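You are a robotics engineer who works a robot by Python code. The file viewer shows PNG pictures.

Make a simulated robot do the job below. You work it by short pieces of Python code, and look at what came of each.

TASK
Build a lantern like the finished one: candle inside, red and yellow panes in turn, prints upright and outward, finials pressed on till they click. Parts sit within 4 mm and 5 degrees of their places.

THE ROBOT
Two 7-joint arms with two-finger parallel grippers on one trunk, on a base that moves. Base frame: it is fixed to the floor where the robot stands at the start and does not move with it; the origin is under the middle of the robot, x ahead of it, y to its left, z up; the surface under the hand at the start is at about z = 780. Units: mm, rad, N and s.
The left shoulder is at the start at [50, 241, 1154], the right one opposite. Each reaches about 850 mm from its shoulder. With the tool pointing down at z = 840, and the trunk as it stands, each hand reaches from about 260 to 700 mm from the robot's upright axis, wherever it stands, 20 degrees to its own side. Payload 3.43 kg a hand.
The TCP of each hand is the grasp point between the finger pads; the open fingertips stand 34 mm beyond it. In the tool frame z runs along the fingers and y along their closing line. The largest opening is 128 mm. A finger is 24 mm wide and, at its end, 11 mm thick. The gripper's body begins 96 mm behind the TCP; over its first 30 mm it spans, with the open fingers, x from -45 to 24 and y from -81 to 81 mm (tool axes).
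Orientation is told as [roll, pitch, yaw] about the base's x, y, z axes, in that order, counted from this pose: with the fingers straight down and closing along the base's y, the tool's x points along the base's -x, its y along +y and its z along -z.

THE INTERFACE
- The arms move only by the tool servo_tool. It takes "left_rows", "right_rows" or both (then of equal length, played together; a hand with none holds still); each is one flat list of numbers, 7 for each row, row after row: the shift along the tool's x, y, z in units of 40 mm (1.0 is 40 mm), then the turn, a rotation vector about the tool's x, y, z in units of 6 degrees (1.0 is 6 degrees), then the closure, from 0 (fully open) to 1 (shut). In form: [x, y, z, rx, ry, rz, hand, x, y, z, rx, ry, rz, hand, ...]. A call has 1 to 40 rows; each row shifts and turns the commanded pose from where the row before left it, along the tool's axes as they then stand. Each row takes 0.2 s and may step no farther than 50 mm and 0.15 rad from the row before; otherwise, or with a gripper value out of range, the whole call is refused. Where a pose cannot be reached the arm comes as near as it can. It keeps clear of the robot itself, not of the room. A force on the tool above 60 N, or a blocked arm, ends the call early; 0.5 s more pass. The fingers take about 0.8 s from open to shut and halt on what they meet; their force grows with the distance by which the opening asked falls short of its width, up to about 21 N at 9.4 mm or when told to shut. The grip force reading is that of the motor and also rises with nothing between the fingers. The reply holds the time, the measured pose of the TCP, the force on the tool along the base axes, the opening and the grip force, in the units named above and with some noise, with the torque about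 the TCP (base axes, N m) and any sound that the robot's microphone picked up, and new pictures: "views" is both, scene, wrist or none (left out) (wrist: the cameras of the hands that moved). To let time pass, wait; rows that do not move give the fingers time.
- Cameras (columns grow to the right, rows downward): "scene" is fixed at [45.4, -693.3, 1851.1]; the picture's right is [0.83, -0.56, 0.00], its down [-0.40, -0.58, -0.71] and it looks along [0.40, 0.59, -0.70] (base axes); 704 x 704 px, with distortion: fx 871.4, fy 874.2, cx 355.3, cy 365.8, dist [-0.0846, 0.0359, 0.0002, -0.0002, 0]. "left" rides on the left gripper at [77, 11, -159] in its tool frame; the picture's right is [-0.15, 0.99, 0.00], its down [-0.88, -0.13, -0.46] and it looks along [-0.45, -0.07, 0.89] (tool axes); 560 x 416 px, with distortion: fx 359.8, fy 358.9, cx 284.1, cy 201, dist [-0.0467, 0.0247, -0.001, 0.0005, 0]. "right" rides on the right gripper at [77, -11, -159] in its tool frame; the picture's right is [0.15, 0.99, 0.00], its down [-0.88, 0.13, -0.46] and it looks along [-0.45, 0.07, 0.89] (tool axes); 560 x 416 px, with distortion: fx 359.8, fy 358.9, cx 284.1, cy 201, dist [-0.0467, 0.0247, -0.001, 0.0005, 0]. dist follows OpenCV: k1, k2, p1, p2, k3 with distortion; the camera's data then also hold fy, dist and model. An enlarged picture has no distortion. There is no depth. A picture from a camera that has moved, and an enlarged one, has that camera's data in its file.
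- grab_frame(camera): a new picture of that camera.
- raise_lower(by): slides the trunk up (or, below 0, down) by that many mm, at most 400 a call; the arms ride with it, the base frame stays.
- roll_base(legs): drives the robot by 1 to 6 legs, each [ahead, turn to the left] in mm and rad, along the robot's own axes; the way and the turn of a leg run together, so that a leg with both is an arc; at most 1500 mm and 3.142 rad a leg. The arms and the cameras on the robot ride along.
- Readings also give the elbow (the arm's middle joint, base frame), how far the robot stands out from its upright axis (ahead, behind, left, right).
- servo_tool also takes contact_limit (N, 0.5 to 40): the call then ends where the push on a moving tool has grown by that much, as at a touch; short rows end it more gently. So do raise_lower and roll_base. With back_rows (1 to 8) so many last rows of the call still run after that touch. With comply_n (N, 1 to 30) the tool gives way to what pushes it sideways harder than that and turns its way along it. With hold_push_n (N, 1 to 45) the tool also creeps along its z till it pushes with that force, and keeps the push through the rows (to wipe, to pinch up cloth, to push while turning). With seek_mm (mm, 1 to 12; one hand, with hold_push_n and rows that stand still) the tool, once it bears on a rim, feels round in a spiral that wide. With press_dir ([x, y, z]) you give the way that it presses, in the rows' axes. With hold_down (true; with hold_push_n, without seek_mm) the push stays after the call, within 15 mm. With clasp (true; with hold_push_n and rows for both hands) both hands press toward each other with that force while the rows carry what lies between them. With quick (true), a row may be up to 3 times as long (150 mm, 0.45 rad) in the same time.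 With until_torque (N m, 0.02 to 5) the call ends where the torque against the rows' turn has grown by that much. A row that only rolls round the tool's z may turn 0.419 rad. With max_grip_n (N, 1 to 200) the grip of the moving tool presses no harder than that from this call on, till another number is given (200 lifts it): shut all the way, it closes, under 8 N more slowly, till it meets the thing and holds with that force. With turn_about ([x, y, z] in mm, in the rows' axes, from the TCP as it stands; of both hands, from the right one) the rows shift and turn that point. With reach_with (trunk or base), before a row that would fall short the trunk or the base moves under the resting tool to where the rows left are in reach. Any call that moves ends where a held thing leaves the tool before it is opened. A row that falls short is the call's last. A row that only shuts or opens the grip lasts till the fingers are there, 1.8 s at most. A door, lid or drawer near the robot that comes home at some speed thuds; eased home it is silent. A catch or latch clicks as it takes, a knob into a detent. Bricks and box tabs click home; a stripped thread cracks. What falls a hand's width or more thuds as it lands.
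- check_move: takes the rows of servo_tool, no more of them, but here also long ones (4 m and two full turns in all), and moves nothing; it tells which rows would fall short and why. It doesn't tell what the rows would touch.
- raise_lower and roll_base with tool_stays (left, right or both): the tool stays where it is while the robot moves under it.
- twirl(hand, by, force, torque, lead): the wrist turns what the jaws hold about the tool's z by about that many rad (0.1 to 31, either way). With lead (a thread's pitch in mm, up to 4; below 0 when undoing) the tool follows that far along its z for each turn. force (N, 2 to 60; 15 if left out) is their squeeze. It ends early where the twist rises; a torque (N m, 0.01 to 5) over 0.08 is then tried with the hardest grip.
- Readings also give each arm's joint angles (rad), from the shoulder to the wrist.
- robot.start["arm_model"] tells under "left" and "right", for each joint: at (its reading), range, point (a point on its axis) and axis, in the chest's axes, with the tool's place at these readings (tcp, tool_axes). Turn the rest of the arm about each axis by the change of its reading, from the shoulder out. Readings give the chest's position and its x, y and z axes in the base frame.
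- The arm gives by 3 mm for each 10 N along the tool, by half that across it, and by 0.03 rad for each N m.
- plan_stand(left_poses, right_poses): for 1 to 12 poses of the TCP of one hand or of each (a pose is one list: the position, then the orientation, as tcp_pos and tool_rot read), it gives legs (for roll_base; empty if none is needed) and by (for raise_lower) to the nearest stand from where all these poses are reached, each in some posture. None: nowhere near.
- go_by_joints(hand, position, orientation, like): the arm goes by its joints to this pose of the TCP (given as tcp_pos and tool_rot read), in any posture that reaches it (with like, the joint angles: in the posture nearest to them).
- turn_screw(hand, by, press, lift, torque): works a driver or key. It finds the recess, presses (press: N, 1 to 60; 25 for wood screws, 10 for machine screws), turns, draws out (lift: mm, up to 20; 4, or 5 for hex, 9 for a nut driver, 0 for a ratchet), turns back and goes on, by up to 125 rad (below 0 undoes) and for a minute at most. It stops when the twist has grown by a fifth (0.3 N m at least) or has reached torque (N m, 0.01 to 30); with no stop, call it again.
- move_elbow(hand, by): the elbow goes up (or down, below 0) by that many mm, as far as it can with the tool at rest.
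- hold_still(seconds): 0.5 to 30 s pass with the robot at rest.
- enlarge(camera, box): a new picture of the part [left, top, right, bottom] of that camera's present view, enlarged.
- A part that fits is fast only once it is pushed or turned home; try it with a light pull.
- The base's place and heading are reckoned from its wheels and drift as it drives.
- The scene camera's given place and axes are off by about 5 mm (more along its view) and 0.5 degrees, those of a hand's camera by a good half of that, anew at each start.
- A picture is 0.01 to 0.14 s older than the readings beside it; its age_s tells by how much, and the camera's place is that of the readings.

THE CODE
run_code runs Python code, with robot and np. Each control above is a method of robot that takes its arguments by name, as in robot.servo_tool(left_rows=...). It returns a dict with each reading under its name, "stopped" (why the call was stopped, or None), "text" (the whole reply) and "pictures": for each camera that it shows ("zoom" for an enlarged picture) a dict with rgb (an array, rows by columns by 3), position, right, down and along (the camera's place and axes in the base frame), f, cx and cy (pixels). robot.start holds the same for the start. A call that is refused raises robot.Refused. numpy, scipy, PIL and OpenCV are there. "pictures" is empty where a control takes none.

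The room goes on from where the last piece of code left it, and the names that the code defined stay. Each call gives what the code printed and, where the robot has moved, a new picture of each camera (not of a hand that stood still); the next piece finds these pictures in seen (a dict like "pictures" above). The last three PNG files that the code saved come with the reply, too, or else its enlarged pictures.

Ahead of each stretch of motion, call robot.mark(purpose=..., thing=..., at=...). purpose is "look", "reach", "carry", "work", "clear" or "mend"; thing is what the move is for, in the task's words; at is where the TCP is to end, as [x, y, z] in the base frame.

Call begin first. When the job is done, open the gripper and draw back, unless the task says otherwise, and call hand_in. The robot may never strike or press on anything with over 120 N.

Request:
begin()

```text
The code runs in /workdir/runs/start0.
time: 0.0
left_tcp_pos: [272.7, 137.4, 1037.3]
left_tool_rot: [0.0, 0.001, 0.0]
left_ft_force: [-0.6, 0.3, -0.5]
left_moment: [0.01, 0.02, 0.02]
left_width: 128.0
left_finger_force: 0.0
left_joint angles: [1.857, 0.738, -1.36, 2.351, -1.133, 1.698, -1.478]
left_elbow: [281.8, 437.2, 1225.1]
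right_tcp_pos: [415.7, -149.9, 1062.2]
right_tool_rot: [0.002, 0.0, -0.003]
right_ft_force: [0.4, 0.6, -0.1]
right_moment: [0.01, 0.03, 0.0]
right_width: 128.2
right_finger_force: 0.0
right_joint angles: [1.773, 0.654, -1.351, 1.834, -1.316, 1.854, -1.904]
right_elbow: [302.4, -414.3, 1207.6]
trunk travel left (down, up): [-325.0, 76.0]
robot x, y, heading: [-3.5, 5.7, -0.003]
stands out: [459.0, 280.0, 499.0, 478.0]
chest position: [0.3, 0.5, 1153.4]
chest axes: [[1.0, 0.0, 0.0], [0.0, 1.0, 0.0], [0.0, 0.0, 1.0]]
at 0 s; pictures: scene, right, left
```

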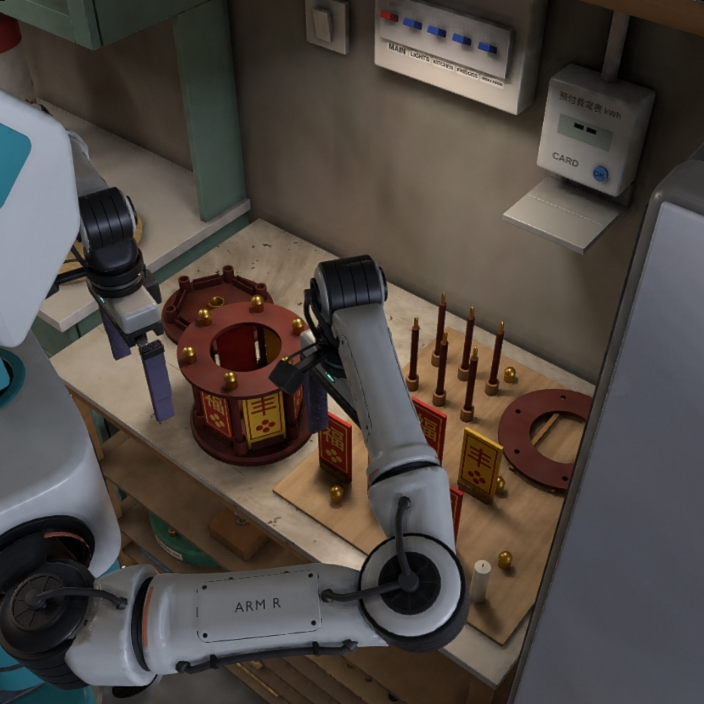

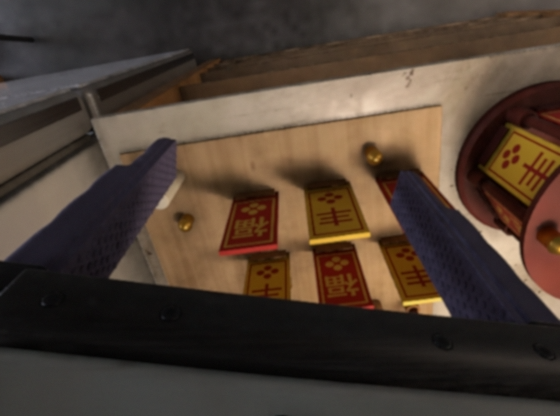

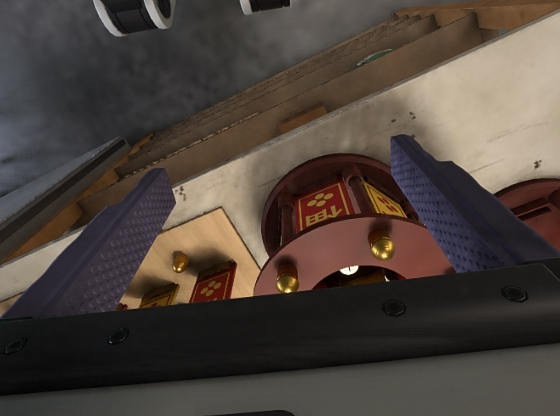

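```python
import os, json
print(robot.start.keys())
print(json.dumps(robot.start['arm_model'], default=lambda o: np.array(o).tolist()))
for k,v in robot.start['pictures'].items():
    print(k, {a:(b if a!='rgb' else b.shape) for a,b in v.items()})
z1=robot.enlarge(camera='scene', box=[150,250,330,480])
z2=robot.enlarge(camera='scene', box=[380,280,600,500])
z3=robot.enlarge(camera='scene', box=[400,440,600,640])
print(z1['text'])
print({a:(b if a!='rgb' else b.shape) for a,b in z1['pictures']['zoom'].items()})
```

```text
dict_keys(['stopped', 'text', 'time', 'left_tcp_pos', 'left_tool_rot', 'left_ft_force', 'left_moment', 'left_width', 'left_finger_force', 'left_joint angles', 'left_elbow', 'right_tcp_pos', 'right_tool_rot', 'right_ft_force', 'right_moment', 'right_width', 'right_finger_force', 'right_joint angles', 'right_elbow', 'trunk travel left (down, up)', 'robot x, y, heading', 'stands out', 'chest position', 'chest axes', 'pictures', 'arm_model'])
{"left": {"at": [1.85633, 0.73775, -1.36031, 2.35026, -1.13342, 1.69751, -1.47742], "range": [[-1.15192, 2.96706], [-0.40143, 2.56563], [-2.56563, 2.56563], [0.03491, 2.51327], [-2.86234, 2.86234], [-2.00713, 2.00713], [-3.00197, 3.00197]], "point": [[50.0, 176.7, 0.0], [50.0, 241.1, 0.0], [116.0, 303.7, 19.4], [281.6, 435.2, 72.3], [290.9, 339.8, 93.0], [272.1, 138.3, 119.1], [272.0, 138.2, 64.1]], "axis": [[0.0, -1.0, 0.0], [-0.2817, 0.0, 0.9595], [-0.7101, -0.6726, -0.2085], [0.4103, -0.1546, -0.8988], [0.0921, 0.9875, -0.1278], [0.9957, -0.093, -0.0008], [0.0009, 0.0013, 1.0]], "slides": [false, false, false, false, false, false, false], "tcp": [271.8, 138.0, -116.9], "tool_axes": [[-1.0, -0.0002, 0.0009], [-0.0002, 1.0, -0.0013], [-0.0009, -0.0013, -1.0]]}, "right": {"at": [1.77378, 0.65363, -1.35141, 1.83521, -1.3165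, 1.85284, -1.90415], "range": [[-1.15192, 2.96706], [-0.40143, 2.56563], [-2.56563, 2.56563], [0.03491, 2.51327], [-2.86234, 2.86234], [-2.00713, 2.00713], [-3.00197, 3.00197]], "point": [[50.0, -176.8, 0.0], [50.0, -241.2, 0.0], [122.3, -297.7, 14.9], [301.8, -414.2, 56.3], [349.9, -334.8, 87.9], [414.3, -149.8, 144.9], [414.3, -149.8, 89.9]], "axis": [[0.0, -1.0, 0.0], [0.2016, 0.0, -0.9795], [0.7775, -0.6081, 0.16], [-0.3264, -0.1727, 0.9293], [0.3156, 0.9068, 0.2794], [-0.9444, 0.3287, 0.0001], [0.0003, 0.001, -1.0]], "slides": [false, false, false, false, false, false, false], "tcp": [414.4, -149.6, -91.1], "tool_axes": [[-1.0, 0.0016, -0.0003], [0.0016, 1.0, 0.001], [0.0003, 0.001, -1.0]]}}
scene {'position': array([  45.4, -693.3, 1851.1]), 'right': array([ 0.8259, -0.5639,  0.    ]), 'down': array([-0.3951, -0.5786, -0.7135]), 'along': array([ 0.4023,  0.5893, -0.7007]), 'f': 871.4, 'cx': 355.3, 'cy': 365.8, 'fy': 874.2, 'dist': array([-0.0846,  0.0359,  0.0002, -0.0002,  0.    ]), 'model': 'radial', 'age_s': 0.03, 'rgb': (704, 704, 3)}
right {'position': array([ 337.9, -160.7, 1219.8]), 'right': array([-1.462e-01,  9.893e-01,  3.000e-04]), 'down': array([0.8803, 0.1299, 0.4563]), 'along': array([ 0.4513,  0.0669, -0.8898]), 'f': 359.8, 'cx': 284.1, 'cy': 201.0, 'fy': 358.9, 'dist': array([-0.0467,  0.0247, -0.001 ,  0.0005,  0.    ]), 'model': 'radial', 'age_s': 0.032, 'rgb': (416, 560, 3)}
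left {'position': array([ 194.8,  149.2, 1195.3]), 'right': array([ 1.473e-01,  9.890e-01, -4.000e-04]), 'down': array([ 0.88  , -0.1309,  0.4567]), 'along': array([ 0.4517, -0.0676, -0.8897]), 'f': 359.8, 'cx': 284.1, 'cy': 201.0, 'fy': 358.9, 'dist': array([-0.0467,  0.0247, -0.001 ,  0.0005,  0.    ]), 'model': 'radial', 'age_s': 0.05, 'rgb': (416, 560, 3)}
3.05 times; it has an f, cx and cy of its own
{'position': array([  45.4, -693.3, 1851.1]), 'right': array([ 0.8259, -0.5639,  0.    ]), 'down': array([-0.3951, -0.5786, -0.7135]), 'along': array([ 0.4023,  0.5893, -0.7007]), 'f': 2660.4, 'cx': 705.7, 'cy': 354.4, 'age_s': 0.03, 'rgb': (704, 704, 3)}
at 0 s; pictures: 002_zoom.png, 003_zoom.png, 004_zoom.png
```

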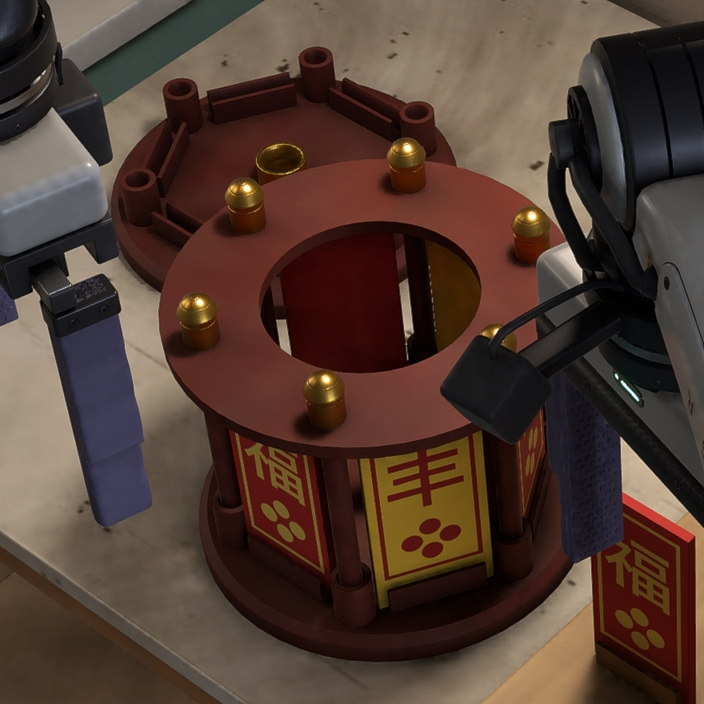

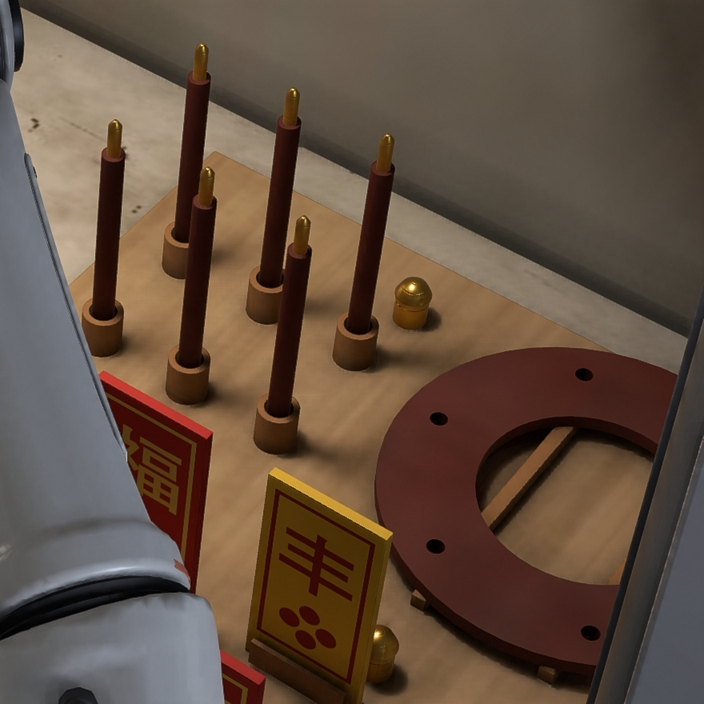

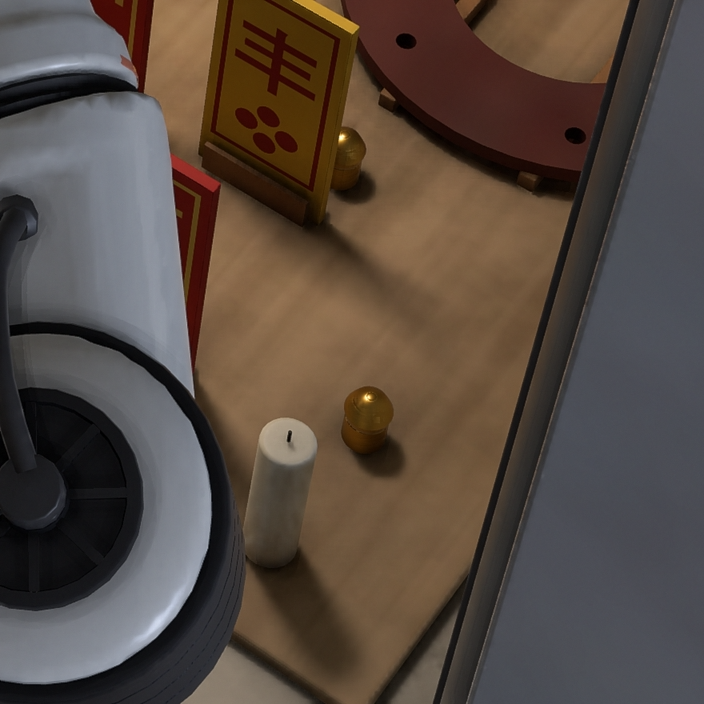

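```python
import cv2
from PIL import Image, ImageDraw
from scipy.spatial.transform import Rotation as Rot
from scipy.optimize import least_squares
np.set_printoptions(precision=1, suppress=True, linewidth=160)
def camR(p):
    R=np.array([p['right'],p['down'],p['along']],float)
    u,s,vt=np.linalg.svd(R); return u@vt
def camK(p):
    return np.array([[p['f'],0,p['cx']],[0,p.get('fy',p['f']),p['cy']],[0,0,1.]])
def camD(p):
    return np.array(p.get('dist',np.zeros(5)),float)
def ray(p,uv):
    uv=np.array(uv,float).reshape(-1,1,2)
    n=cv2.undistortPoints(uv,camK(p),camD(p)).reshape(-1,2)
    d=np.c_[n,np.ones(len(n))]@camR(p)
    return d/np.linalg.norm(d,axis=1,keepdims=True)
def onz(p,uv,z):
    d=ray(p,uv); o=np.array(p['position'],float)
    r=o+d*((z-o[2])/d[:,2])[:,None]
    return r[0] if np.ndim(uv)==1 else r
def proj(p,X):
    X=np.array(X,float); one=X.ndim==1
    Xc=(X.reshape(-1,3)-np.array(p['position']))@camR(p).T
    uv,_=cv2.projectPoints(Xc,np.zeros(3),np.zeros(3),camK(p),camD(p))
    uv=uv.reshape(-1,2); return uv[0] if one else uv
def tri(obs):
    A=np.zeros((3,3));b=np.zeros(3)
    for p,uv in obs:
        d=ray(p,uv)[0];M=np.eye(3)-np.outer(d,d);A+=M;b+=M@np.array(p['position'])
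    X=np.linalg.solve(A,b)
    return X,[float(np.round(np.linalg.norm(np.cross(ray(p,uv)[0],X-np.array(p['position']))),1)) for p,uv in obs]
S0=robot.start['pictures']
Z1=z1['pictures']['zoom'];Z2=z2['pictures']['zoom'];Z3=z3['pictures']['zoom']
print('base cup',onz(Z1,[280,160],810))
for uv in [(180,90),(316,58),(417,112),(138,180)]: print('socket',onz(Z1,uv,815))
for uv in [(103,345),(187,392),(276,440),(183,268),(268,312),(355,358)]: print('postholder',onz(Z2,uv,786))
print('candle',onz(Z3,[272,552],786))
print('ring holes',[onz(Z2,uv,800) for uv in [(584,374),(438,418),(436,546),(591,633)]])
print('table corners',[onz(S0['scene'],uv,780) for uv in [(260,220),(50,362),(497,686),(274,491),(503,644),(450,328)]])
z4=robot.enlarge(camera='scene', box=[155,255,285,385])
z5=robot.enlarge(camera='right', box=[130,110,450,330])
z6=robot.enlarge(camera='left', box=[230,130,480,310])
```

```text
base cup [525.4 465.4 810. ]
socket [503.4 554.2 815. ]
socket [588.1 534.9 815. ]
socket [613.8 452.9 815. ]
socket [444.7 491.2 815. ]
postholder [707.  103.2 786. ]
postholder [722.8  50.6 786. ]
postholder [739.8  -2.3 786. ]
postholder [779.  125.5 786. ]
postholder [796.   72.6 786. ]
postholder [812.3  19.5 786. ]
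candle [ 539.1 -270.1  786. ]
ring holes [array([893.7, -66.4, 800. ]), array([809.4, -46.7, 800. ]), array([ 750.9, -110.5,  800. ]), array([ 775.8, -193.1,  800. ])]
table corners [array([741.6, 685. , 780. ]), array([217.1, 521.9, 780. ]), array([ 480.1, -380.8,  780. ]), array([403.3,  52.2, 780. ]), array([ 525.3, -340.3,  780. ]), array([859.8, 191. , 780. ])]
at 0 s; pictures: 005_zoom.png, 006_zoom.png, 007_zoom.png
```

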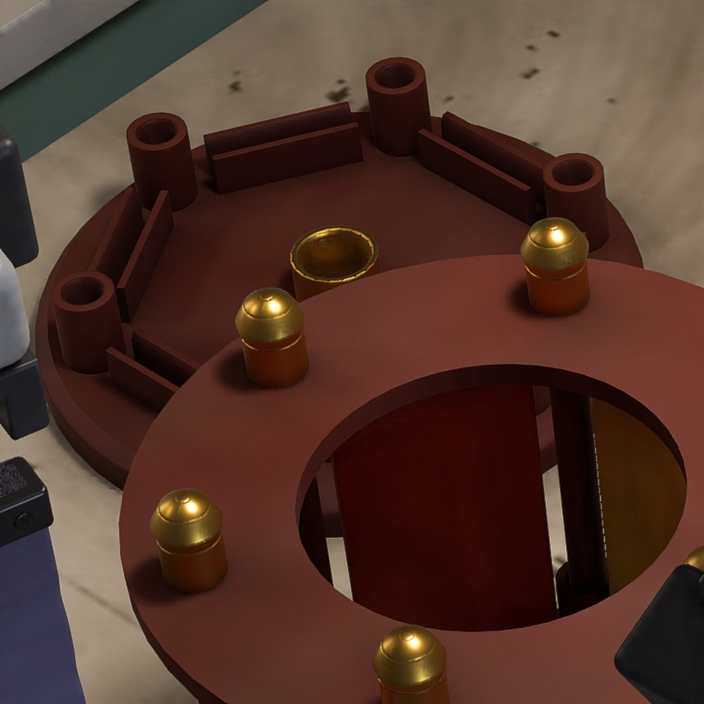

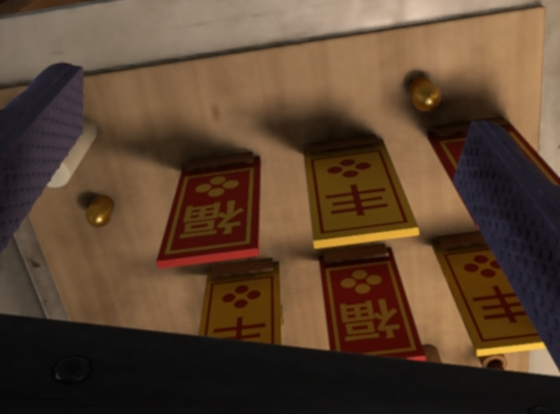

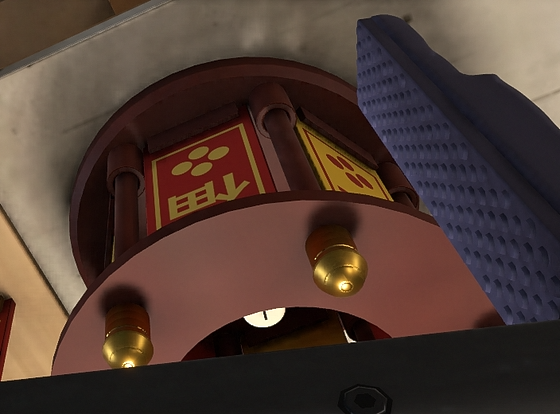

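```python
Z4=z4['pictures']['zoom'];Z5=z5['pictures']['zoom'];Z6=z6['pictures']['zoom']
print('finial A',tri([(S0['scene'],(336,489)),(Z5,(427,98))]))
print('finial B',tri([(Z3,(369,396)),(Z5,(95,214))]))
print('board corner',tri([(S0['scene'],(274,491)),(Z5,(543,6))]), tri([(S0['scene'],(274,491)),(S0['left'],(221,207))]))
print('model finial 1',tri([(Z1,(324,378)),(Z6,(128,365))]))
print('model finial 2',tri([(Z1,(197,300)),(Z6,(346,287))]))
print('red pane top corner',tri([(Z3,(220,184)),(Z5,(158,263))]))
print('table corner',tri([(S0['scene'],(497,686)),(S0['right'],(92,119))]))
for uv in [(95,5),(135,35),(172,20),(245,12),(290,5)]:
    print('wheel',uv,onz(S0['left'],uv,0),onz(S0['left'],uv,50))
for uv in [(190,50),(196,62),(220,60),(5,40),(35,38)]:
    print('floor right',uv,onz(S0['right'],uv,0))
for uv in [(125,138),(130,147),(395,12)]:
    print('floor left',uv,onz(S0['left'],uv,0))
def save(img,name,scale=1,gamma=1.0):
    a=np.asarray(img).astype(float)/255
    a=(a**gamma*255).clip(0,255).astype(np.uint8)
    if scale!=1: a=cv2.resize(a,None,fx=scale,fy=scale,interpolation=cv2.INTER_CUBIC)
    Image.fromarray(a).save(name)
save(S0['left']['rgb'],'a.png',2,0.6);save(S0['right']['rgb'],'b.png',2,0.6);save(S0['scene']['rgb'],'c.png',1.6,0.7)
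```

```text
finial A (array([458.4, -41.1, 845.9]), [1.3, 1.3])
finial B (array([ 595.4, -254.2,  823.4]), [3.1, 3.1])
board corner (array([397.4,  33.2, 804.1]), [3.0, 3.0]) (array([395.6,  39.3, 797.3]), [1.8, 1.8])
model finial 1 (array([388.2, 124.5, 978.6]), [3.3, 3.3])
model finial 2 (array([362. , 200.8, 982.8]), [3.1, 3.1])
red pane top corner (array([ 558.4, -193.5,  923.6]), [2.4, 2.4])
table corner (array([ 481.3, -380.7,  779.9]), [1.1, 1.1])
wheel (95, 5) [  73.2 -399.5    0. ] [  78.2 -376.5   50. ]
wheel (135, 35) [ 170.1 -308.1    0. ] [ 171.2 -289.    50. ]
wheel (172, 20) [ 147.8 -184.2    0. ] [ 149.8 -170.3   50. ]
wheel (245, 12) [160.3  36.5   0. ] [161.8  41.2  50. ]
wheel (290, 5) [161.9 171.    0. ] [163.2 170.1  50. ]
floor right (190, 50) [ 468.7 -441.6    0. ]
floor right (196, 62) [ 502.2 -421.3    0. ]
floor right (220, 60) [ 485.3 -345.4    0. ]
floor right (5, 40) [  520.4 -1023.6     0. ]
floor right (35, 38) [ 500.9 -928.1    0. ]
floor left (125, 138) [ 478.3 -449.7    0. ]
floor left (130, 147) [ 512.2 -443.4    0. ]
floor left (395, 12) [224.9 477.    0. ]
at 0 s; pictures: a.png, b.png, c.png
```

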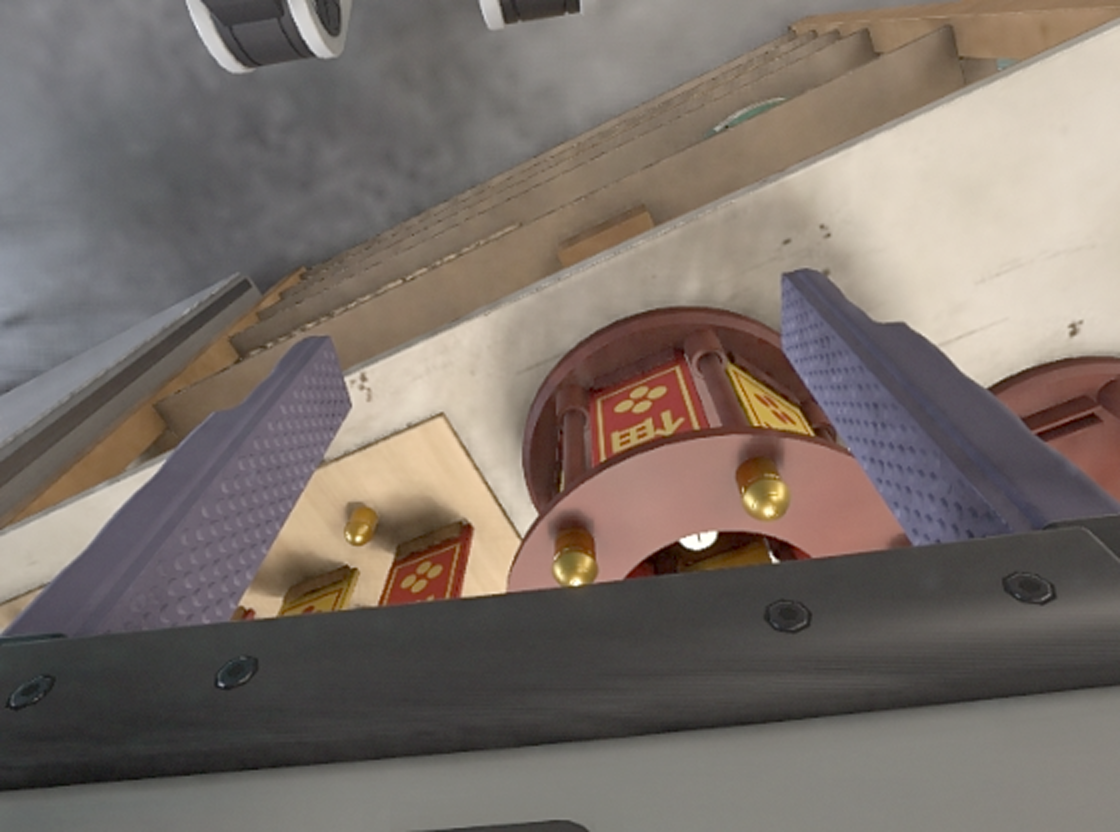

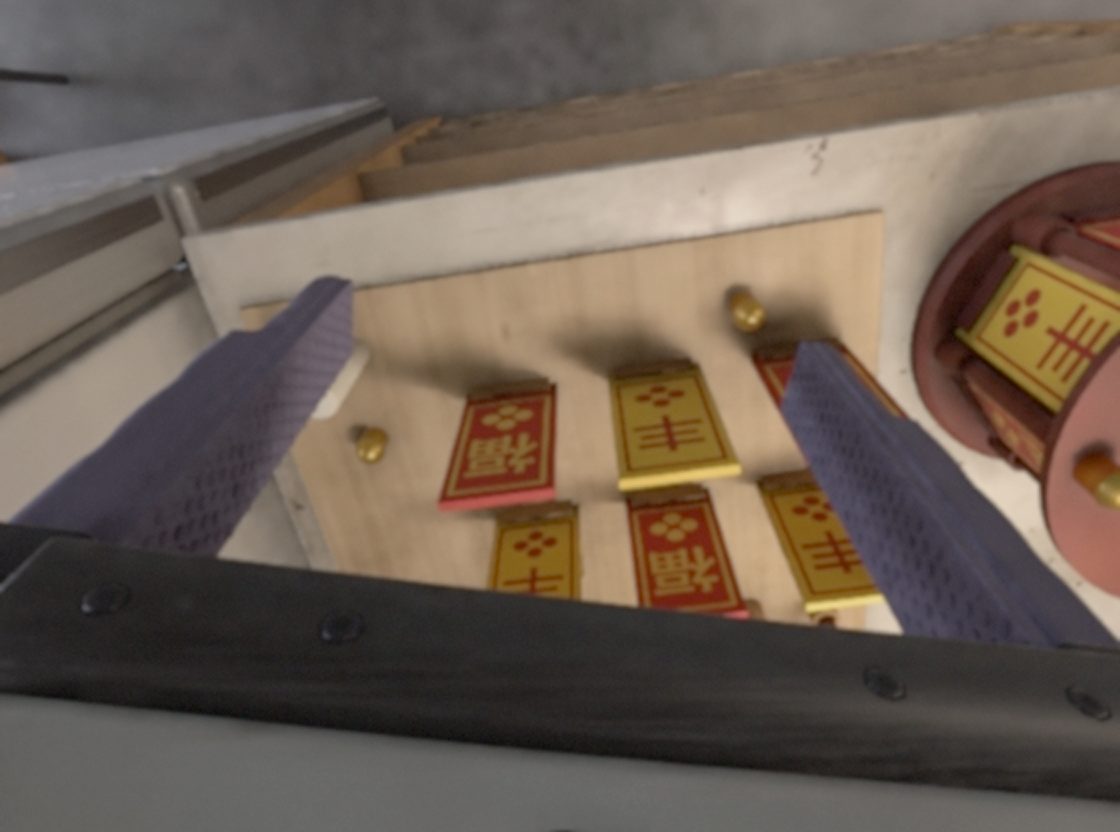

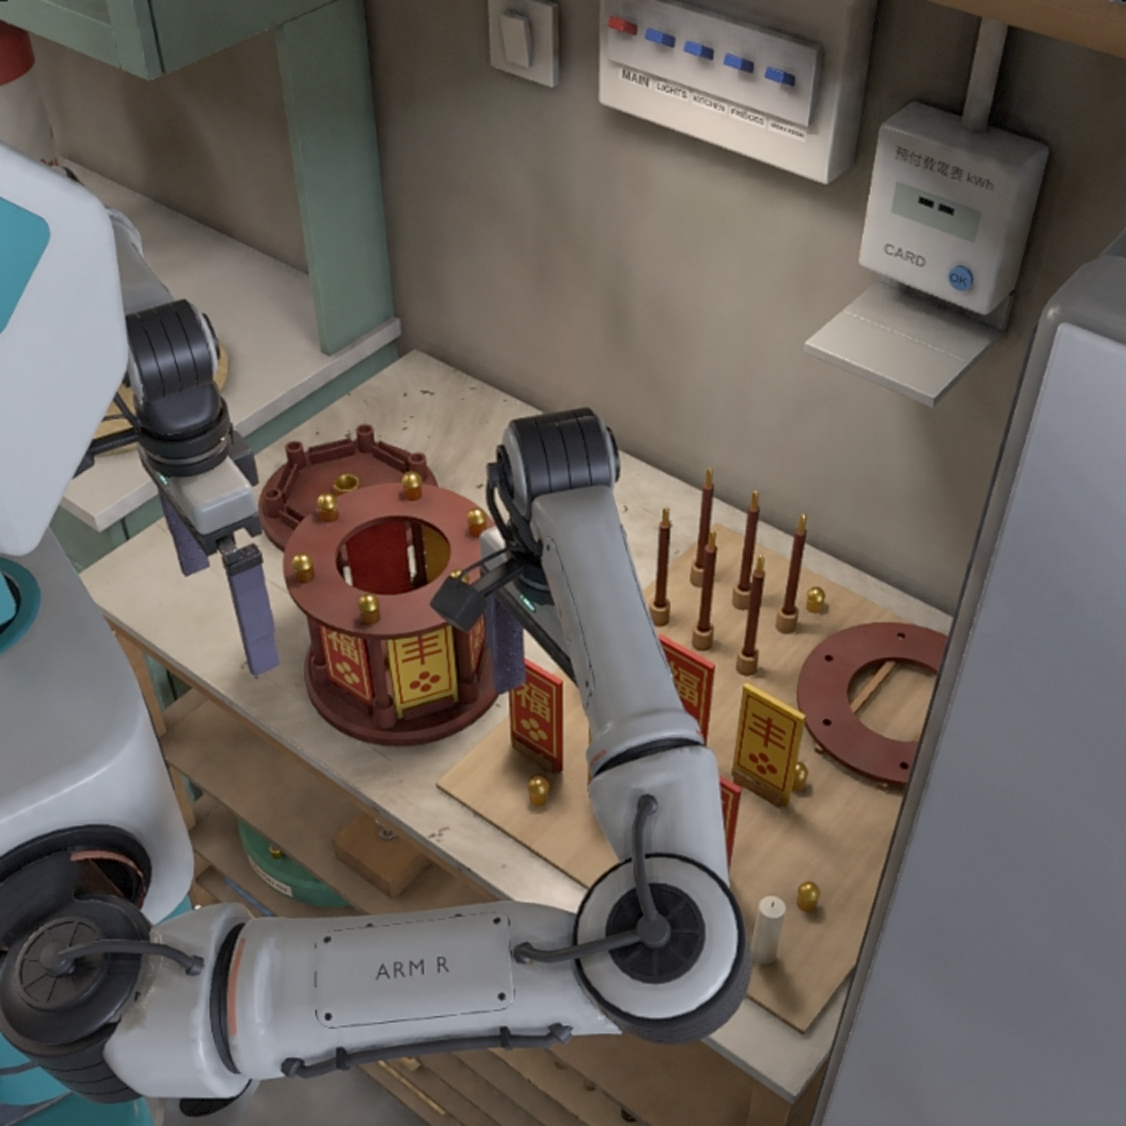

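```python
sc=S0['scene']
a=onz(sc,(50,362),780);b=onz(sc,(497,686),780);c=onz(sc,(260,220),780);d=onz(sc,(594,385),780)
TH=np.arctan2(b[0]-a[0],-(b[1]-a[1])); print('table heading',np.degrees(TH),np.degrees(np.arctan2(d[0]-c[0],-(d[1]-c[1]))))
def uvz(X):
    X=np.array(X,float);c_,s_=np.cos(TH),np.sin(TH)
    return np.stack([c_*X[...,0]+s_*X[...,1],-s_*X[...,0]+c_*X[...,1],X[...,2]],-1)
def xyz(U):
    U=np.array(U,float);c_,s_=np.cos(TH),np.sin(TH)
    return np.stack([c_*U[...,0]-s_*U[...,1],s_*U[...,0]+c_*U[...,1],U[...,2]],-1)
print(uvz([a,b,c,d]))
def onu(p,px,u):
    o=uvz(p['position']);dd=uvz(ray(p,px)[0]);return o+dd*(u-o[0])/dd[0]
for uw in (905,925):
    print('wall',uw)
    s1=onu(sc,(545,177),uw); s2=onu(sc,(625,210),uw)
    print(' shelf back',s1,s2,' front',[uvz(onz(sc,q,s1[2])) for q in [(503,214),(583,248)]])
    print(' meter low right back',onu(sc,(632,190),uw),' fuse box low right back',onu(sc,(535,100),uw))
print('left counter', [ (z,uvz(onz(sc,(62,322),z)),uvz(onz(sc,(250,200),z))) for z in (820,850,880)])
z7=robot.enlarge(camera='scene', box=[470,40,700,270])
z8=robot.enlarge(camera='scene', box=[0,440,264,704])
z9=robot.enlarge(camera='left', box=[70,0,310,120])
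```

```text
table heading 16.24079880861291 17.2564853343376
[[ 354.4  440.4  780. ]
 [ 354.4 -499.9  780. ]
 [ 903.6  450.3  780. ]
 [ 917.5 -333.8  780. ]]
wall 905
 shelf back [ 905.  -181.4 1139.1] [ 905.  -314.9 1138.5]  front [array([ 781.2, -184.8, 1139.1]), array([ 783.3, -312.4, 1139.1])]
 meter low right back [ 905.  -317.8 1173.7]  fuse box low right back [ 905.  -145.7 1253.6]
wall 925
 shelf back [ 925.  -171.9 1125.6] [ 925. -308. 1125.]  front [array([ 798.8, -175.5, 1125.6]), array([ 801. , -305.4, 1125.6])]
 meter low right back [ 925.  -310.9 1160.8]  fuse box low right back [ 925.  -135.6 1242.3]
left counter [(820, array([412.3, 467. , 820. ]), array([903.3, 475.1, 820. ])), (850, array([396. , 433.7, 850. ]), array([872.6, 441.5, 850. ])), (880, array([379.6, 400.3, 880. ]), array([842., 408., 880.]))]
at 0 s; pictures: 008_zoom.png, 009_zoom.png, 010_zoom.png
```

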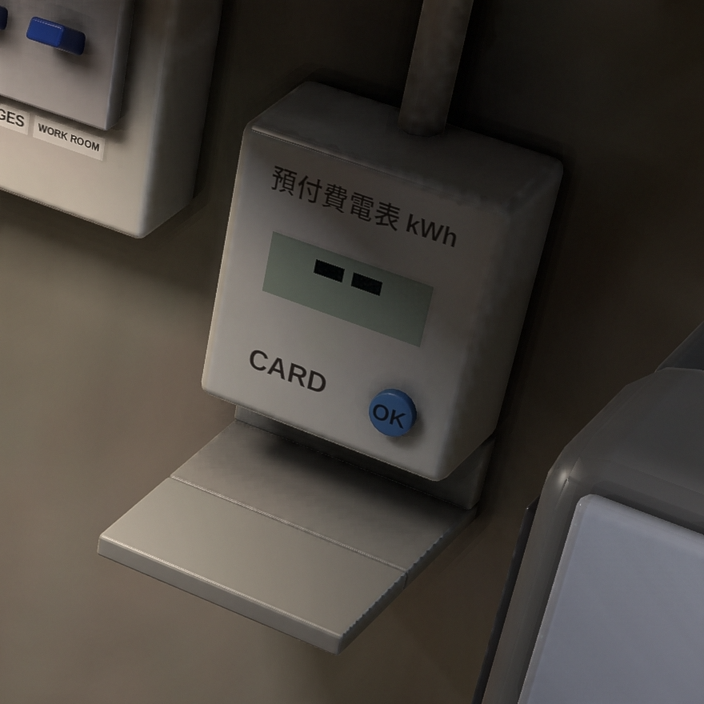

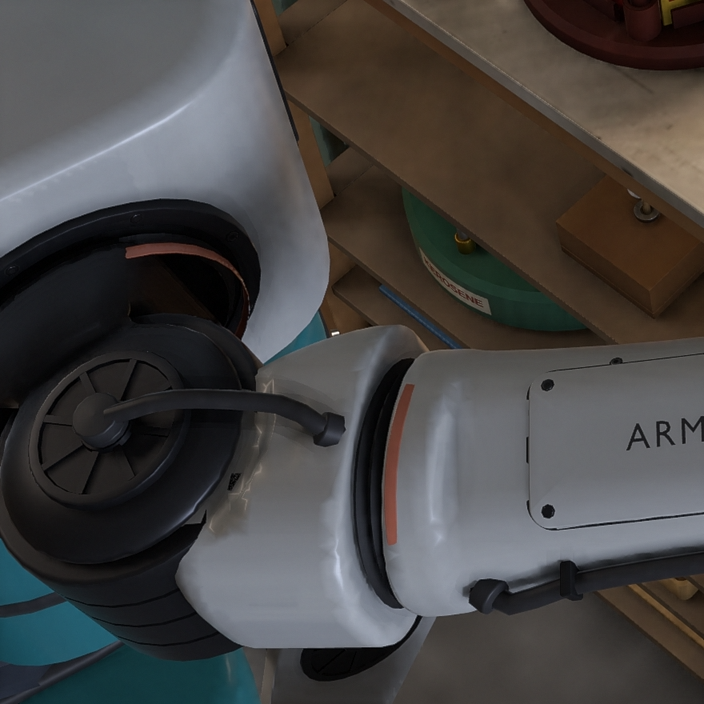

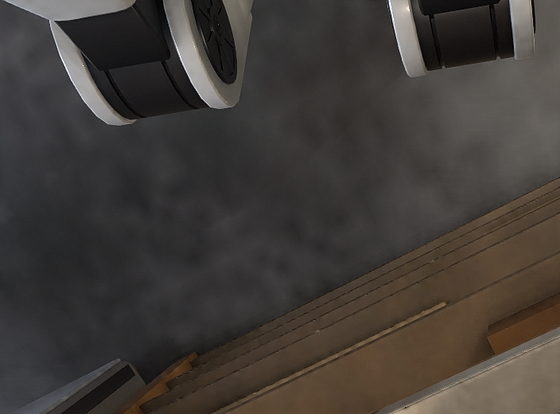

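```python
AM=robot.start['arm_model']
def fk(side,q,full=False):
    m=AM[side];R=np.eye(3);t=np.zeros(3);pts=[];axs=[]
    for i in range(7):
        a=np.array(m['axis'][i],float);a/=np.linalg.norm(a);p=np.array(m['point'][i],float)
        pts.append(R@p+t);axs.append(R@a)
        Ri=Rot.from_rotvec(a*(q[i]-m['at'][i])).as_matrix()
        t=t+R@(p-Ri@p);R=R@Ri
    P=R@np.array(m['tcp'])+t;Rt=R@np.array(m['tool_axes']).T
    return (P,Rt,np.array(pts),np.array(axs)) if full else (P,Rt)
R0=np.diag([-1.,1,-1])
def rpy2R(r): return Rot.from_euler('xyz',r).as_matrix()@R0
def R2rpy(R): return Rot.from_matrix(R@R0.T).as_euler('xyz')
def toolR(yaw,tilt=0,side=0):
    # yaw (deg, base frame), tilt: fingers lean forward (away from the camera side)
    return Rot.from_euler('z',yaw,degrees=True).as_matrix()@Rot.from_euler('y',-tilt,degrees=True).as_matrix()@Rot.from_euler('x',side,degrees=True).as_matrix()@R0
def ik(side,P,R,q0,it=60,qref=None):
    q=np.array(q0,float);rg=np.array(AM[side]['range'])
    for _ in range(it):
        p,Rt,pts,axs=fk(side,q,True)
        e=np.r_[(P-p)/300,Rot.from_matrix(R@Rt.T).as_rotvec()]
        J=np.r_[np.cross(axs,p-pts).T/300,axs.T]
        Ji=J.T@np.linalg.inv(J@J.T+1e-3*np.eye(6))
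        dq=Ji@e
        if qref is not None: dq+=(np.eye(7)-Ji@J)@(0.1*(qref-q))
        n=np.abs(dq).max()
        if n>0.3: dq*=0.3/n
        q=np.clip(q+dq,rg[:,0]+0.03,rg[:,1]-0.03)
        if np.linalg.norm(e)<3e-4: break
    p,Rt=fk(side,q)
    return q,np.linalg.norm(P-p),np.degrees(np.linalg.norm(Rot.from_matrix(R@Rt.T).as_rotvec()))
q=np.array(AM['left']['at']);q[3]=0.06
P,Rt,pts,_=fk('left',q,True);print('max shoulder-wrist',np.linalg.norm(pts[5]-pts[1]))
for e in (0.3,0.5,0.7,0.9):
    q[3]=e;P,Rt,pts,_=fk('left',q,True);print(e,np.linalg.norm(pts[5]-pts[1]))
print('posts',uvz([onz(Z2,uv,786) for uv in [(103,345),(187,392),(276,440),(183,268),(268,312),(355,358)]]))
print('finials',uvz([onz(Z2,(410,321),786),onz(Z2,(378,674),786),onz(Z3,(366,440),786),onz(sc,(337,500),786)]))
print('ring holes',uvz([onz(Z2,uv,806) for uv in [(584,374),(438,418),(436,546),(591,633)]]))
print('pane feet scene',uvz([onz(Z2,(248,660),786),onz(Z2,(362,722),786),onz(Z1,(597,668),786)]))
print('pane feet right cam',uvz([onz(Z5,uv,786) for uv in [(183,160),(260,156),(304,146),(382,138),(430,130),(205,265),(278,260),(320,252),(392,247),(432,240)]]))
print('model centre',uvz(onz(Z1,(368,297),950)), 'base centre',uvz([529,472,815]))
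print(robot.plan_stand(left_poses=[[529,472,900,0,0,0],[780,50,900,0,-0.5,0],[539,-270,850,0,0,-0.5]]))
```

```text
max shoulder-wrist 611.0427090718508
0.3 609.2402947637762
0.5 601.041596159812
0.7 586.8392117859212
0.9 566.7751762802691
posts [[ 707.6  -98.7  786. ]
 [ 708.1 -153.6  786. ]
 [ 709.6 -209.1  786. ]
 [ 783.   -97.4  786. ]
 [ 784.5 -153.   786. ]
 [ 785.3 -208.4  786. ]]
finials [[ 827.6 -216.2  786. ]
 [ 615.2 -332.2  786. ]
 [ 509.4 -411.1  786. ]
 [ 447.  -151.3  786. ]]
ring holes [[ 833.8 -315.7  806. ]
 [ 758.9 -273.5  806. ]
 [ 685.2 -318.1  806. ]
 [ 686.  -403.9  806. ]]
pane feet scene [[ 582.6 -279.2  786. ]
 [ 586.5 -341.7  786. ]
 [ 475.8  -91.6  786. ]]
pane feet right cam [[ 479.4 -344.2  786. ]
 [ 484.2 -284.4  786. ]
 [ 480.4 -249.7  786. ]
 [ 481.8 -190.   786. ]
 [ 480.1 -153.6  786. ]
 [ 579.4 -345.4  786. ]
 [ 582.7 -283.3  786. ]
 [ 579.5 -247.3  786. ]
 [ 582.7 -187.2  786. ]
 [ 580.3 -153.9  786. ]]
model centre [483.6  59.2 950. ] base centre [639.9 305.2 815. ]
{'stopped': None, 'text': 'legs: [[0.0, -0.785], [106.1, 0.0], [0.0, 0.262]]\nby: 0.0', 'legs': [[0.0, -0.785], [106.1, 0.0], [0.0, 0.262]], 'by': 0.0, 'pictures': {}}
at 0 s; pictures: scene
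```

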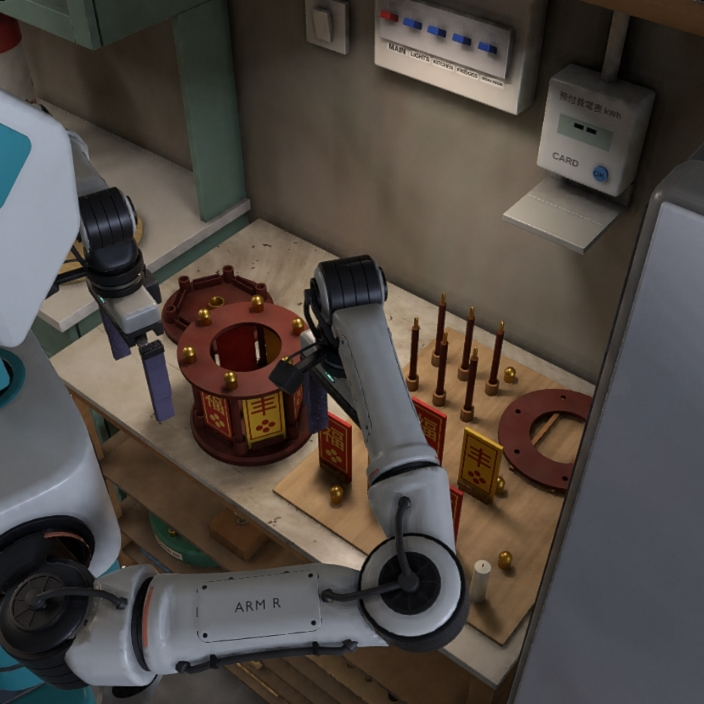

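```python
def Rz(a): return Rot.from_euler('z',a,degrees=True).as_matrix()
THd=np.degrees(TH)
Bc=np.array([640,305.])
def pol(r,a): return Bc+r*np.array([np.cos(np.radians(a)),np.sin(np.radians(a))])
key={'candle':([442,-410,850],-45,0),'cup':([640,305,865],20,0),
 'postBR':([785,-208,905],-10,25),'postBL':([783,-97,905],-10,25),'postFL':([708,-99,905],-10,25),
 'sock30':([*pol(86,30),910],20,25),'sock90':([*pol(86,90),910],20,25),'sock210':([*pol(86,210),910],10,25),
 'paneBR':([583,-312,915],-90,0),'paneFL':([483,-122,915],-90,0),'slot0':([*pol(74,0),920],90,0),'slot60':([*pol(74,60),920],-30,0),
 'ringNear':([683,-335,830],-20,0),'ringLeft':([760,-280,825],0,25),
 'finFar':([828,-216,830],-10,30),'finTop30':([*pol(86,30),990],20,0),'finTop90':([*pol(86,90),990],20,0),'fin2':([615,-332,828],-30,0)}
def evalstand(u0,v0,th,zs=1153.4,verbose=False):
    out={}
    for k,(P,yaw,tilt) in key.items():
        Pc=Rz(-th)@(np.array(P,float)-[u0,v0,zs]);Rc=Rz(-th)@toolR(yaw,tilt)
        W=Pc-236*Rc[:,2];out[k]=int(np.linalg.norm(W-[50,241,0]))
        if verbose:
            q,e,er=ik('left',Pc,Rc,AM['left']['at'],200)
            _,_,pts,_=fk('left',q,True)
            print(k,out[k],np.round(q,2).tolist(),round(e,1),round(er,1),Rz(th)@pts[3]+[u0,v0,zs])
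    return out
for st in [(50,-100,-45),(50,-150,-45),(55,-100,-55),(60,-130,-50),(50,-120,-60)]:
    print(st,evalstand(*st))
evalstand(55,-130,-50,verbose=True);
```

```text
(50, -100, -45) {'candle': 487, 'cup': 472, 'postBR': 487, 'postBL': 445, 'postFL': 374, 'sock30': 460, 'sock90': 434, 'sock210': 299, 'paneBR': 477, 'paneFL': 276, 'slot0': 531, 'slot60': 537, 'ringNear': 571, 'ringLeft': 525, 'finFar': 524, 'finTop30': 560, 'finTop90': 528, 'fin2': 521}
(50, -150, -45) {'candle': 441, 'cup': 502, 'postBR': 466, 'postBL': 435, 'postFL': 361, 'sock30': 492, 'sock90': 472, 'sock210': 336, 'paneBR': 441, 'paneFL': 251, 'slot0': 558, 'slot60': 570, 'ringNear': 540, 'ringLeft': 496, 'finFar': 504, 'finTop30': 589, 'finTop90': 563, 'fin2': 487}
(55, -100, -55) {'candle': 443, 'cup': 475, 'postBR': 448, 'postBL': 412, 'postFL': 339, 'sock30': 465, 'sock90': 447, 'sock210': 311, 'paneBR': 432, 'paneFL': 234, 'slot0': 531, 'slot60': 543, 'ringNear': 528, 'ringLeft': 483, 'finFar': 486, 'finTop30': 562, 'finTop90': 537, 'fin2': 477}
(60, -130, -50) {'candle': 434, 'cup': 485, 'postBR': 448, 'postBL': 414, 'postFL': 341, 'sock30': 475, 'sock90': 458, 'sock210': 322, 'paneBR': 427, 'paneFL': 233, 'slot0': 540, 'slot60': 553, 'ringNear': 525, 'ringLeft': 480, 'finFar': 486, 'finTop30': 572, 'finTop90': 548, 'fin2': 473}
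(50, -120, -60) {'candle': 405, 'cup': 500, 'postBR': 430, 'postBL': 404, 'postFL': 330, 'sock30': 491, 'sock90': 479, 'sock210': 342, 'paneBR': 402, 'paneFL': 214, 'slot0': 553, 'slot60': 569, 'ringNear': 502, 'ringLeft': 459, 'finFar': 469, 'finTop30': 586, 'finTop90': 566, 'fin2': 448}
candle 436 [1.47, 0.53, -1.65, 1.68, -1.67, 1.45, -1.9] 0.0 0.0 [ 556.4 -134.4 1123.1]
cup 489 [1.81, 2.3, -1.73, 1.42, -1.73, 1.57, -2.79] 0.0 0.0 [ 339.9  285.8 1104.1]
postBR 452 [1.52, 1.25, -1.62, 1.61, -1.98, 1.27, -2.01] 0.0 0.0 [ 566.9   83.7 1146.8]
postBL 419 [1.56, 1.57, -1.67, 1.76, -1.95, 1.2, -2.17] 0.0 0.0 [ 521.9  171.  1151.2]
postFL 346 [1.56, 1.68, -1.68, 2.07, -2.03, 1.28, -1.97] 0.0 0.0 [ 500.8  196.7 1151.3]
sock30 479 [2.01, 2.37, -1.62, 1.47, -2.04, 1.37, -2.85] 0.0 0.0 [ 328.   279.1 1064.6]
sock90 461 [1.93, 2.54, -1.54, 1.56, -1.96, 1.36, -2.97] 24.3 2.3 [ 273.2  285.3 1067.8]
sock210 325 [2.43, 2.54, -1.43, 2.24, -2.19, 1.88, -2.97] 142.9 16.3 [316.4 233.6 970.2]
paneBR 431 [1.56, 0.94, -1.57, 1.71, -1.58, 1.57, -2.97] 0.0 6.0 [ 582.5  -11.3 1152.1]
paneFL 237 [1.47, 1.6, -1.49, 2.48, -1.58, 1.56, -2.96] 0.0 0.0 [ 517.7  176.7 1153.8]
slot0 544 [1.82, 2.02, -1.6, 1.07, -1.76, 1.69, -1.66] 0.0 0.0 [ 418.6  259.  1124. ]
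slot60 557 [1.56, 2.11, -1.56, 0.98, -1.57, 1.57, -2.97] 0.4 54.3 [ 391.4  273.5 1154.4]
ringNear 529 [1.42, 0.78, -1.6, 1.18, -1.62, 1.4, -2.22] 0.0 0.0 [ 577.1  -58.2 1116.9]
ringLeft 484 [1.41, 0.97, -1.7, 1.44, -2.08, 1.24, -1.65] 0.0 0.0 [ 580.5   -1.6 1119.7]
finFar 490 [1.38, 1.15, -1.7, 1.41, -2.1, 1.01, -1.96] 0.0 0.0 [ 573.4   55.8 1124.3]
finTop30 576 [1.34, 1.97, -1.24, 0.82, -1.58, 1.71, -2.97] 0.0 5.0 [ 433.2  250.5 1183.4]
finTop90 551 [1.44, 2.21, -1.33, 1.02, -1.57, 1.72, -2.97] 0.1 7.3 [ 363.3  282.4 1180.4]
fin2 476 [1.41, 0.85, -1.62, 1.48, -1.66, 1.4, -2.15] 0.0 0.0 [ 579.5  -38.3 1117.6]
at 0 s; pictures: none, as the robot has not moved
```

```python
from scipy.spatial.transform import Slerp
key={'candle':([442,-410,850],-45,0),'cup':([640,305,865],45,0),
 'postBR':([785,-208,905],0,22),'postBL':([783,-97,905],0,22),'postFL':([708,-99,905],0,15),
 'sock30':([*pol(86,30),910],40,22),'sock90':([*pol(86,90),910],45,22),'sock210':([*pol(86,210),910],30,15),
 'paneBR':([583,-312,915],90,0),'paneFL':([483,-122,915],90,0),'slot0':([*pol(74,0),920],270,0),'slot60':([*pol(74,60),920],330,0),'slot120':([*pol(74,120),920],30,0),
 'ringNear':([683,-335,830],60,0),'ringLeft':([760,-280,825],0,25),
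 'finFar':([828,-216,830],0,28),'finTop30':([*pol(86,30),990],45,0),'finTop90':([*pol(86,90),990],45,0),'fin2':([615,-332,828],-30,0)}
def evalstand(u0,v0,th,zs=1153.4):
    for k,(P,yaw,tilt) in key.items():
        Pc=Rz(-th)@(np.array(P,float)-[u0,v0,zs]);Rc=Rz(-th)@toolR(yaw,tilt)
        W=Pc-236*Rc[:,2];best=None
        for q7 in (-1.5,0,1.5):
            q0=np.array([1.7,1.2,-1.5,1.5,-1.5,1.6,q7]);q,e,er=ik('left',Pc,Rc,q0,100)
            if best is None or e+er<best[1]+best[2]-0.1: best=(q,e,er)
        q,e,er=best;_,_,pts,_=fk('left',q,True)
        print(k,int(np.linalg.norm(W-[50,241,0])),np.round(q,2).tolist(),round(e,1),round(er,1),Rz(th)@pts[3]+[u0,v0,zs])
evalstand(60,-135,-37)

ST={'last':robot.start}
CMD={s:[np.array(robot.start[s+'_tcp_pos'],float),rpy2R(robot.start[s+'_tool_rot'])] for s in ('left','right')}
GR={'left':0.0,'right':0.0}
def rang(Ra,Rb): return np.linalg.norm(Rot.from_matrix(Ra.T@Rb).as_rotvec())
def path(P0,R0_,g0,wps,vmax=42,wmax=0.135,rnd=40,vend=None):
    """wps: list of (P,R,g). corner-rounded, eased path -> list of (P,R,g)"""
    Ps=[np.array(P0,float)]+[np.array(w[0],float) for w in wps];Rs=[R0_]+[w[1] for w in wps];gs=[g0]+[w[2] for w in wps]
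    L=[max(np.linalg.norm(Ps[i+1]-Ps[i]),rang(Rs[i],Rs[i+1])*vmax/wmax,1e-3) for i in range(len(wps))]
    s=np.r_[0,np.cumsum(L)];sl=Slerp(s,Rot.from_matrix(np.array(Rs)));Pa=np.array(Ps)
    rr=[0]+[min(rnd if np.isscalar(rnd) else rnd[i-1],L[i-1]/2,L[i]/2) for i in range(1,len(L))]+[0]
    def at(t):
        t=min(max(t,0),s[-1]);P=np.array([np.interp(t,s,Pa[:,j]) for j in range(3)])
        for i in range(1,len(L)):
            r=rr[i]
            if r>0 and abs(t-s[i])<r:
                a=(t-s[i]+r)/(2*r);A=Pa[i]+(Pa[i-1]-Pa[i])*r/L[i-1];B=Pa[i]+(Pa[i+1]-Pa[i])*r/L[i]
                P=(1-a)**2*A+2*a*(1-a)*Pa[i]+a*a*B
        return P,sl(t).as_matrix(),float(np.interp(t,s,gs))
    for n in range(1,200):
        k=np.arange(n)+0.5;w=np.minimum(1,np.minimum(k/2.5,(n-k)/3.0));w=w/w.sum()*s[-1]
        if w.max()<=vmax: break
    return [at(t) for t in np.cumsum(w)]
def torows(P0,R0_,poses):
    rows=[];P,R=P0,R0_
    for Pn,Rn,g in poses:
        rows+=list(R.T@(Pn-P)/40)+list(Rot.from_matrix(R.T@Rn).as_rotvec()/np.radians(6))+[float(np.clip(g,0,1))];P,R=Pn,Rn
    return [float(x) for x in rows]
pp=path(*CMD['right'],0,[([300,-250,1040],toolR(-50),0),([240,-320,860],toolR(-90),0)])
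print(len(pp));print(robot.check_move(right_rows=torows(*CMD['right'],pp))['text'])
```

```text
candle 484 [1.48, 0.21, -1.67, 1.44, -1.64, 1.45, -2.04] 0.0 0.0 [ 516.3 -121.2 1124.7]
cup 485 [1.56, 1.96, -1.73, 1.44, -1.54, 1.4, -2.23] 0.0 0.0 [ 344.   322.  1151.3]
postBR 510 [1.56, 0.8, -1.66, 1.3, -1.91, 1.33, -1.94] 0.0 0.0 [ 554.4   55.7 1150.1]
postBL 467 [1.56, 1.13, -1.65, 1.53, -1.92, 1.3, -2.03] 0.0 0.0 [ 529.3  152.8 1149.9]
postFL 421 [1.57, 1.2, -1.63, 1.75, -1.83, 1.42, -1.92] 0.0 0.0 [ 519.7  172.8 1152. ]
sock30 481 [1.65, 1.94, -1.69, 1.46, -1.89, 1.28, -2.23] 0.0 0.0 [ 347.9  320.5 1144. ]
sock90 449 [1.67, 2.18, -1.67, 1.62, -1.93, 1.31, -2.22] 0.0 0.0 [ 277.   336.  1135.2]
sock210 336 [1.64, 2.33, -1.64, 2.11, -1.84, 1.42, -2.17] 0.0 0.0 [ 231.3  337.5 1139. ]
paneBR 479 [1.59, 0.58, -1.6, 1.47, -1.56, 1.55, -0.03] 0.0 0.0 [ 553.1  -12.8 1156.6]
paneFL 281 [1.59, 1.21, -1.61, 2.32, -1.57, 1.56, 0.18] 0.0 0.0 [ 517.5  176.8 1155.7]
slot0 545 [1.63, 1.71, -1.61, 1.07, -1.59, 1.59, 1.58] 0.0 0.0 [ 413.7  288.4 1151.3]
slot60 550 [1.64, 1.82, -1.6, 1.03, -1.61, 1.6, 2.47] 0.0 0.0 [ 383.1  305.8 1148.6]
slot120 494 [1.64, 2.09, -1.58, 1.39, -1.62, 1.62, -2.67] 0.0 0.0 [ 304.8  332.2 1143.4]
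ringNear 575 [1.44, 0.36, -1.64, 0.82, -1.58, 1.41, -0.98] 0.0 0.0 [ 534.7  -77.9 1114.3]
ringLeft 529 [1.45, 0.58, -1.74, 1.18, -2.02, 1.2, -1.75] 0.0 0.0 [ 551.1  -10.7 1116.2]
finFar 543 [1.43, 0.69, -1.72, 1.08, -2.03, 1.1, -1.93] 0.0 0.0 [ 553.3   24.2 1114.9]
finTop30 573 [1.74, 1.64, -1.39, 0.84, -1.81, 1.82, -2.54] 0.0 0.0 [ 430.7  276.5 1156.7]
finTop90 541 [1.69, 1.9, -1.35, 1.1, -1.76, 1.85, -2.55] 0.0 0.0 [ 359.5  316.3 1147.6]
fin2 523 [1.45, 0.47, -1.66, 1.22, -1.62, 1.4, -2.27] 0.0 0.0 [ 545.1  -44.4 1116.9]
15
right hand would fall short: row 11, 12, 13 (row 11: joint 4 at its end (1 is at the shoulder); short by 8.0 mm and 0.035 rad; the last pose is in reach with the trunk moved by 50.0 mm; with reach_with the robot looks for a place from which the rows are in reach)
at 0 s; pictures: scene
```

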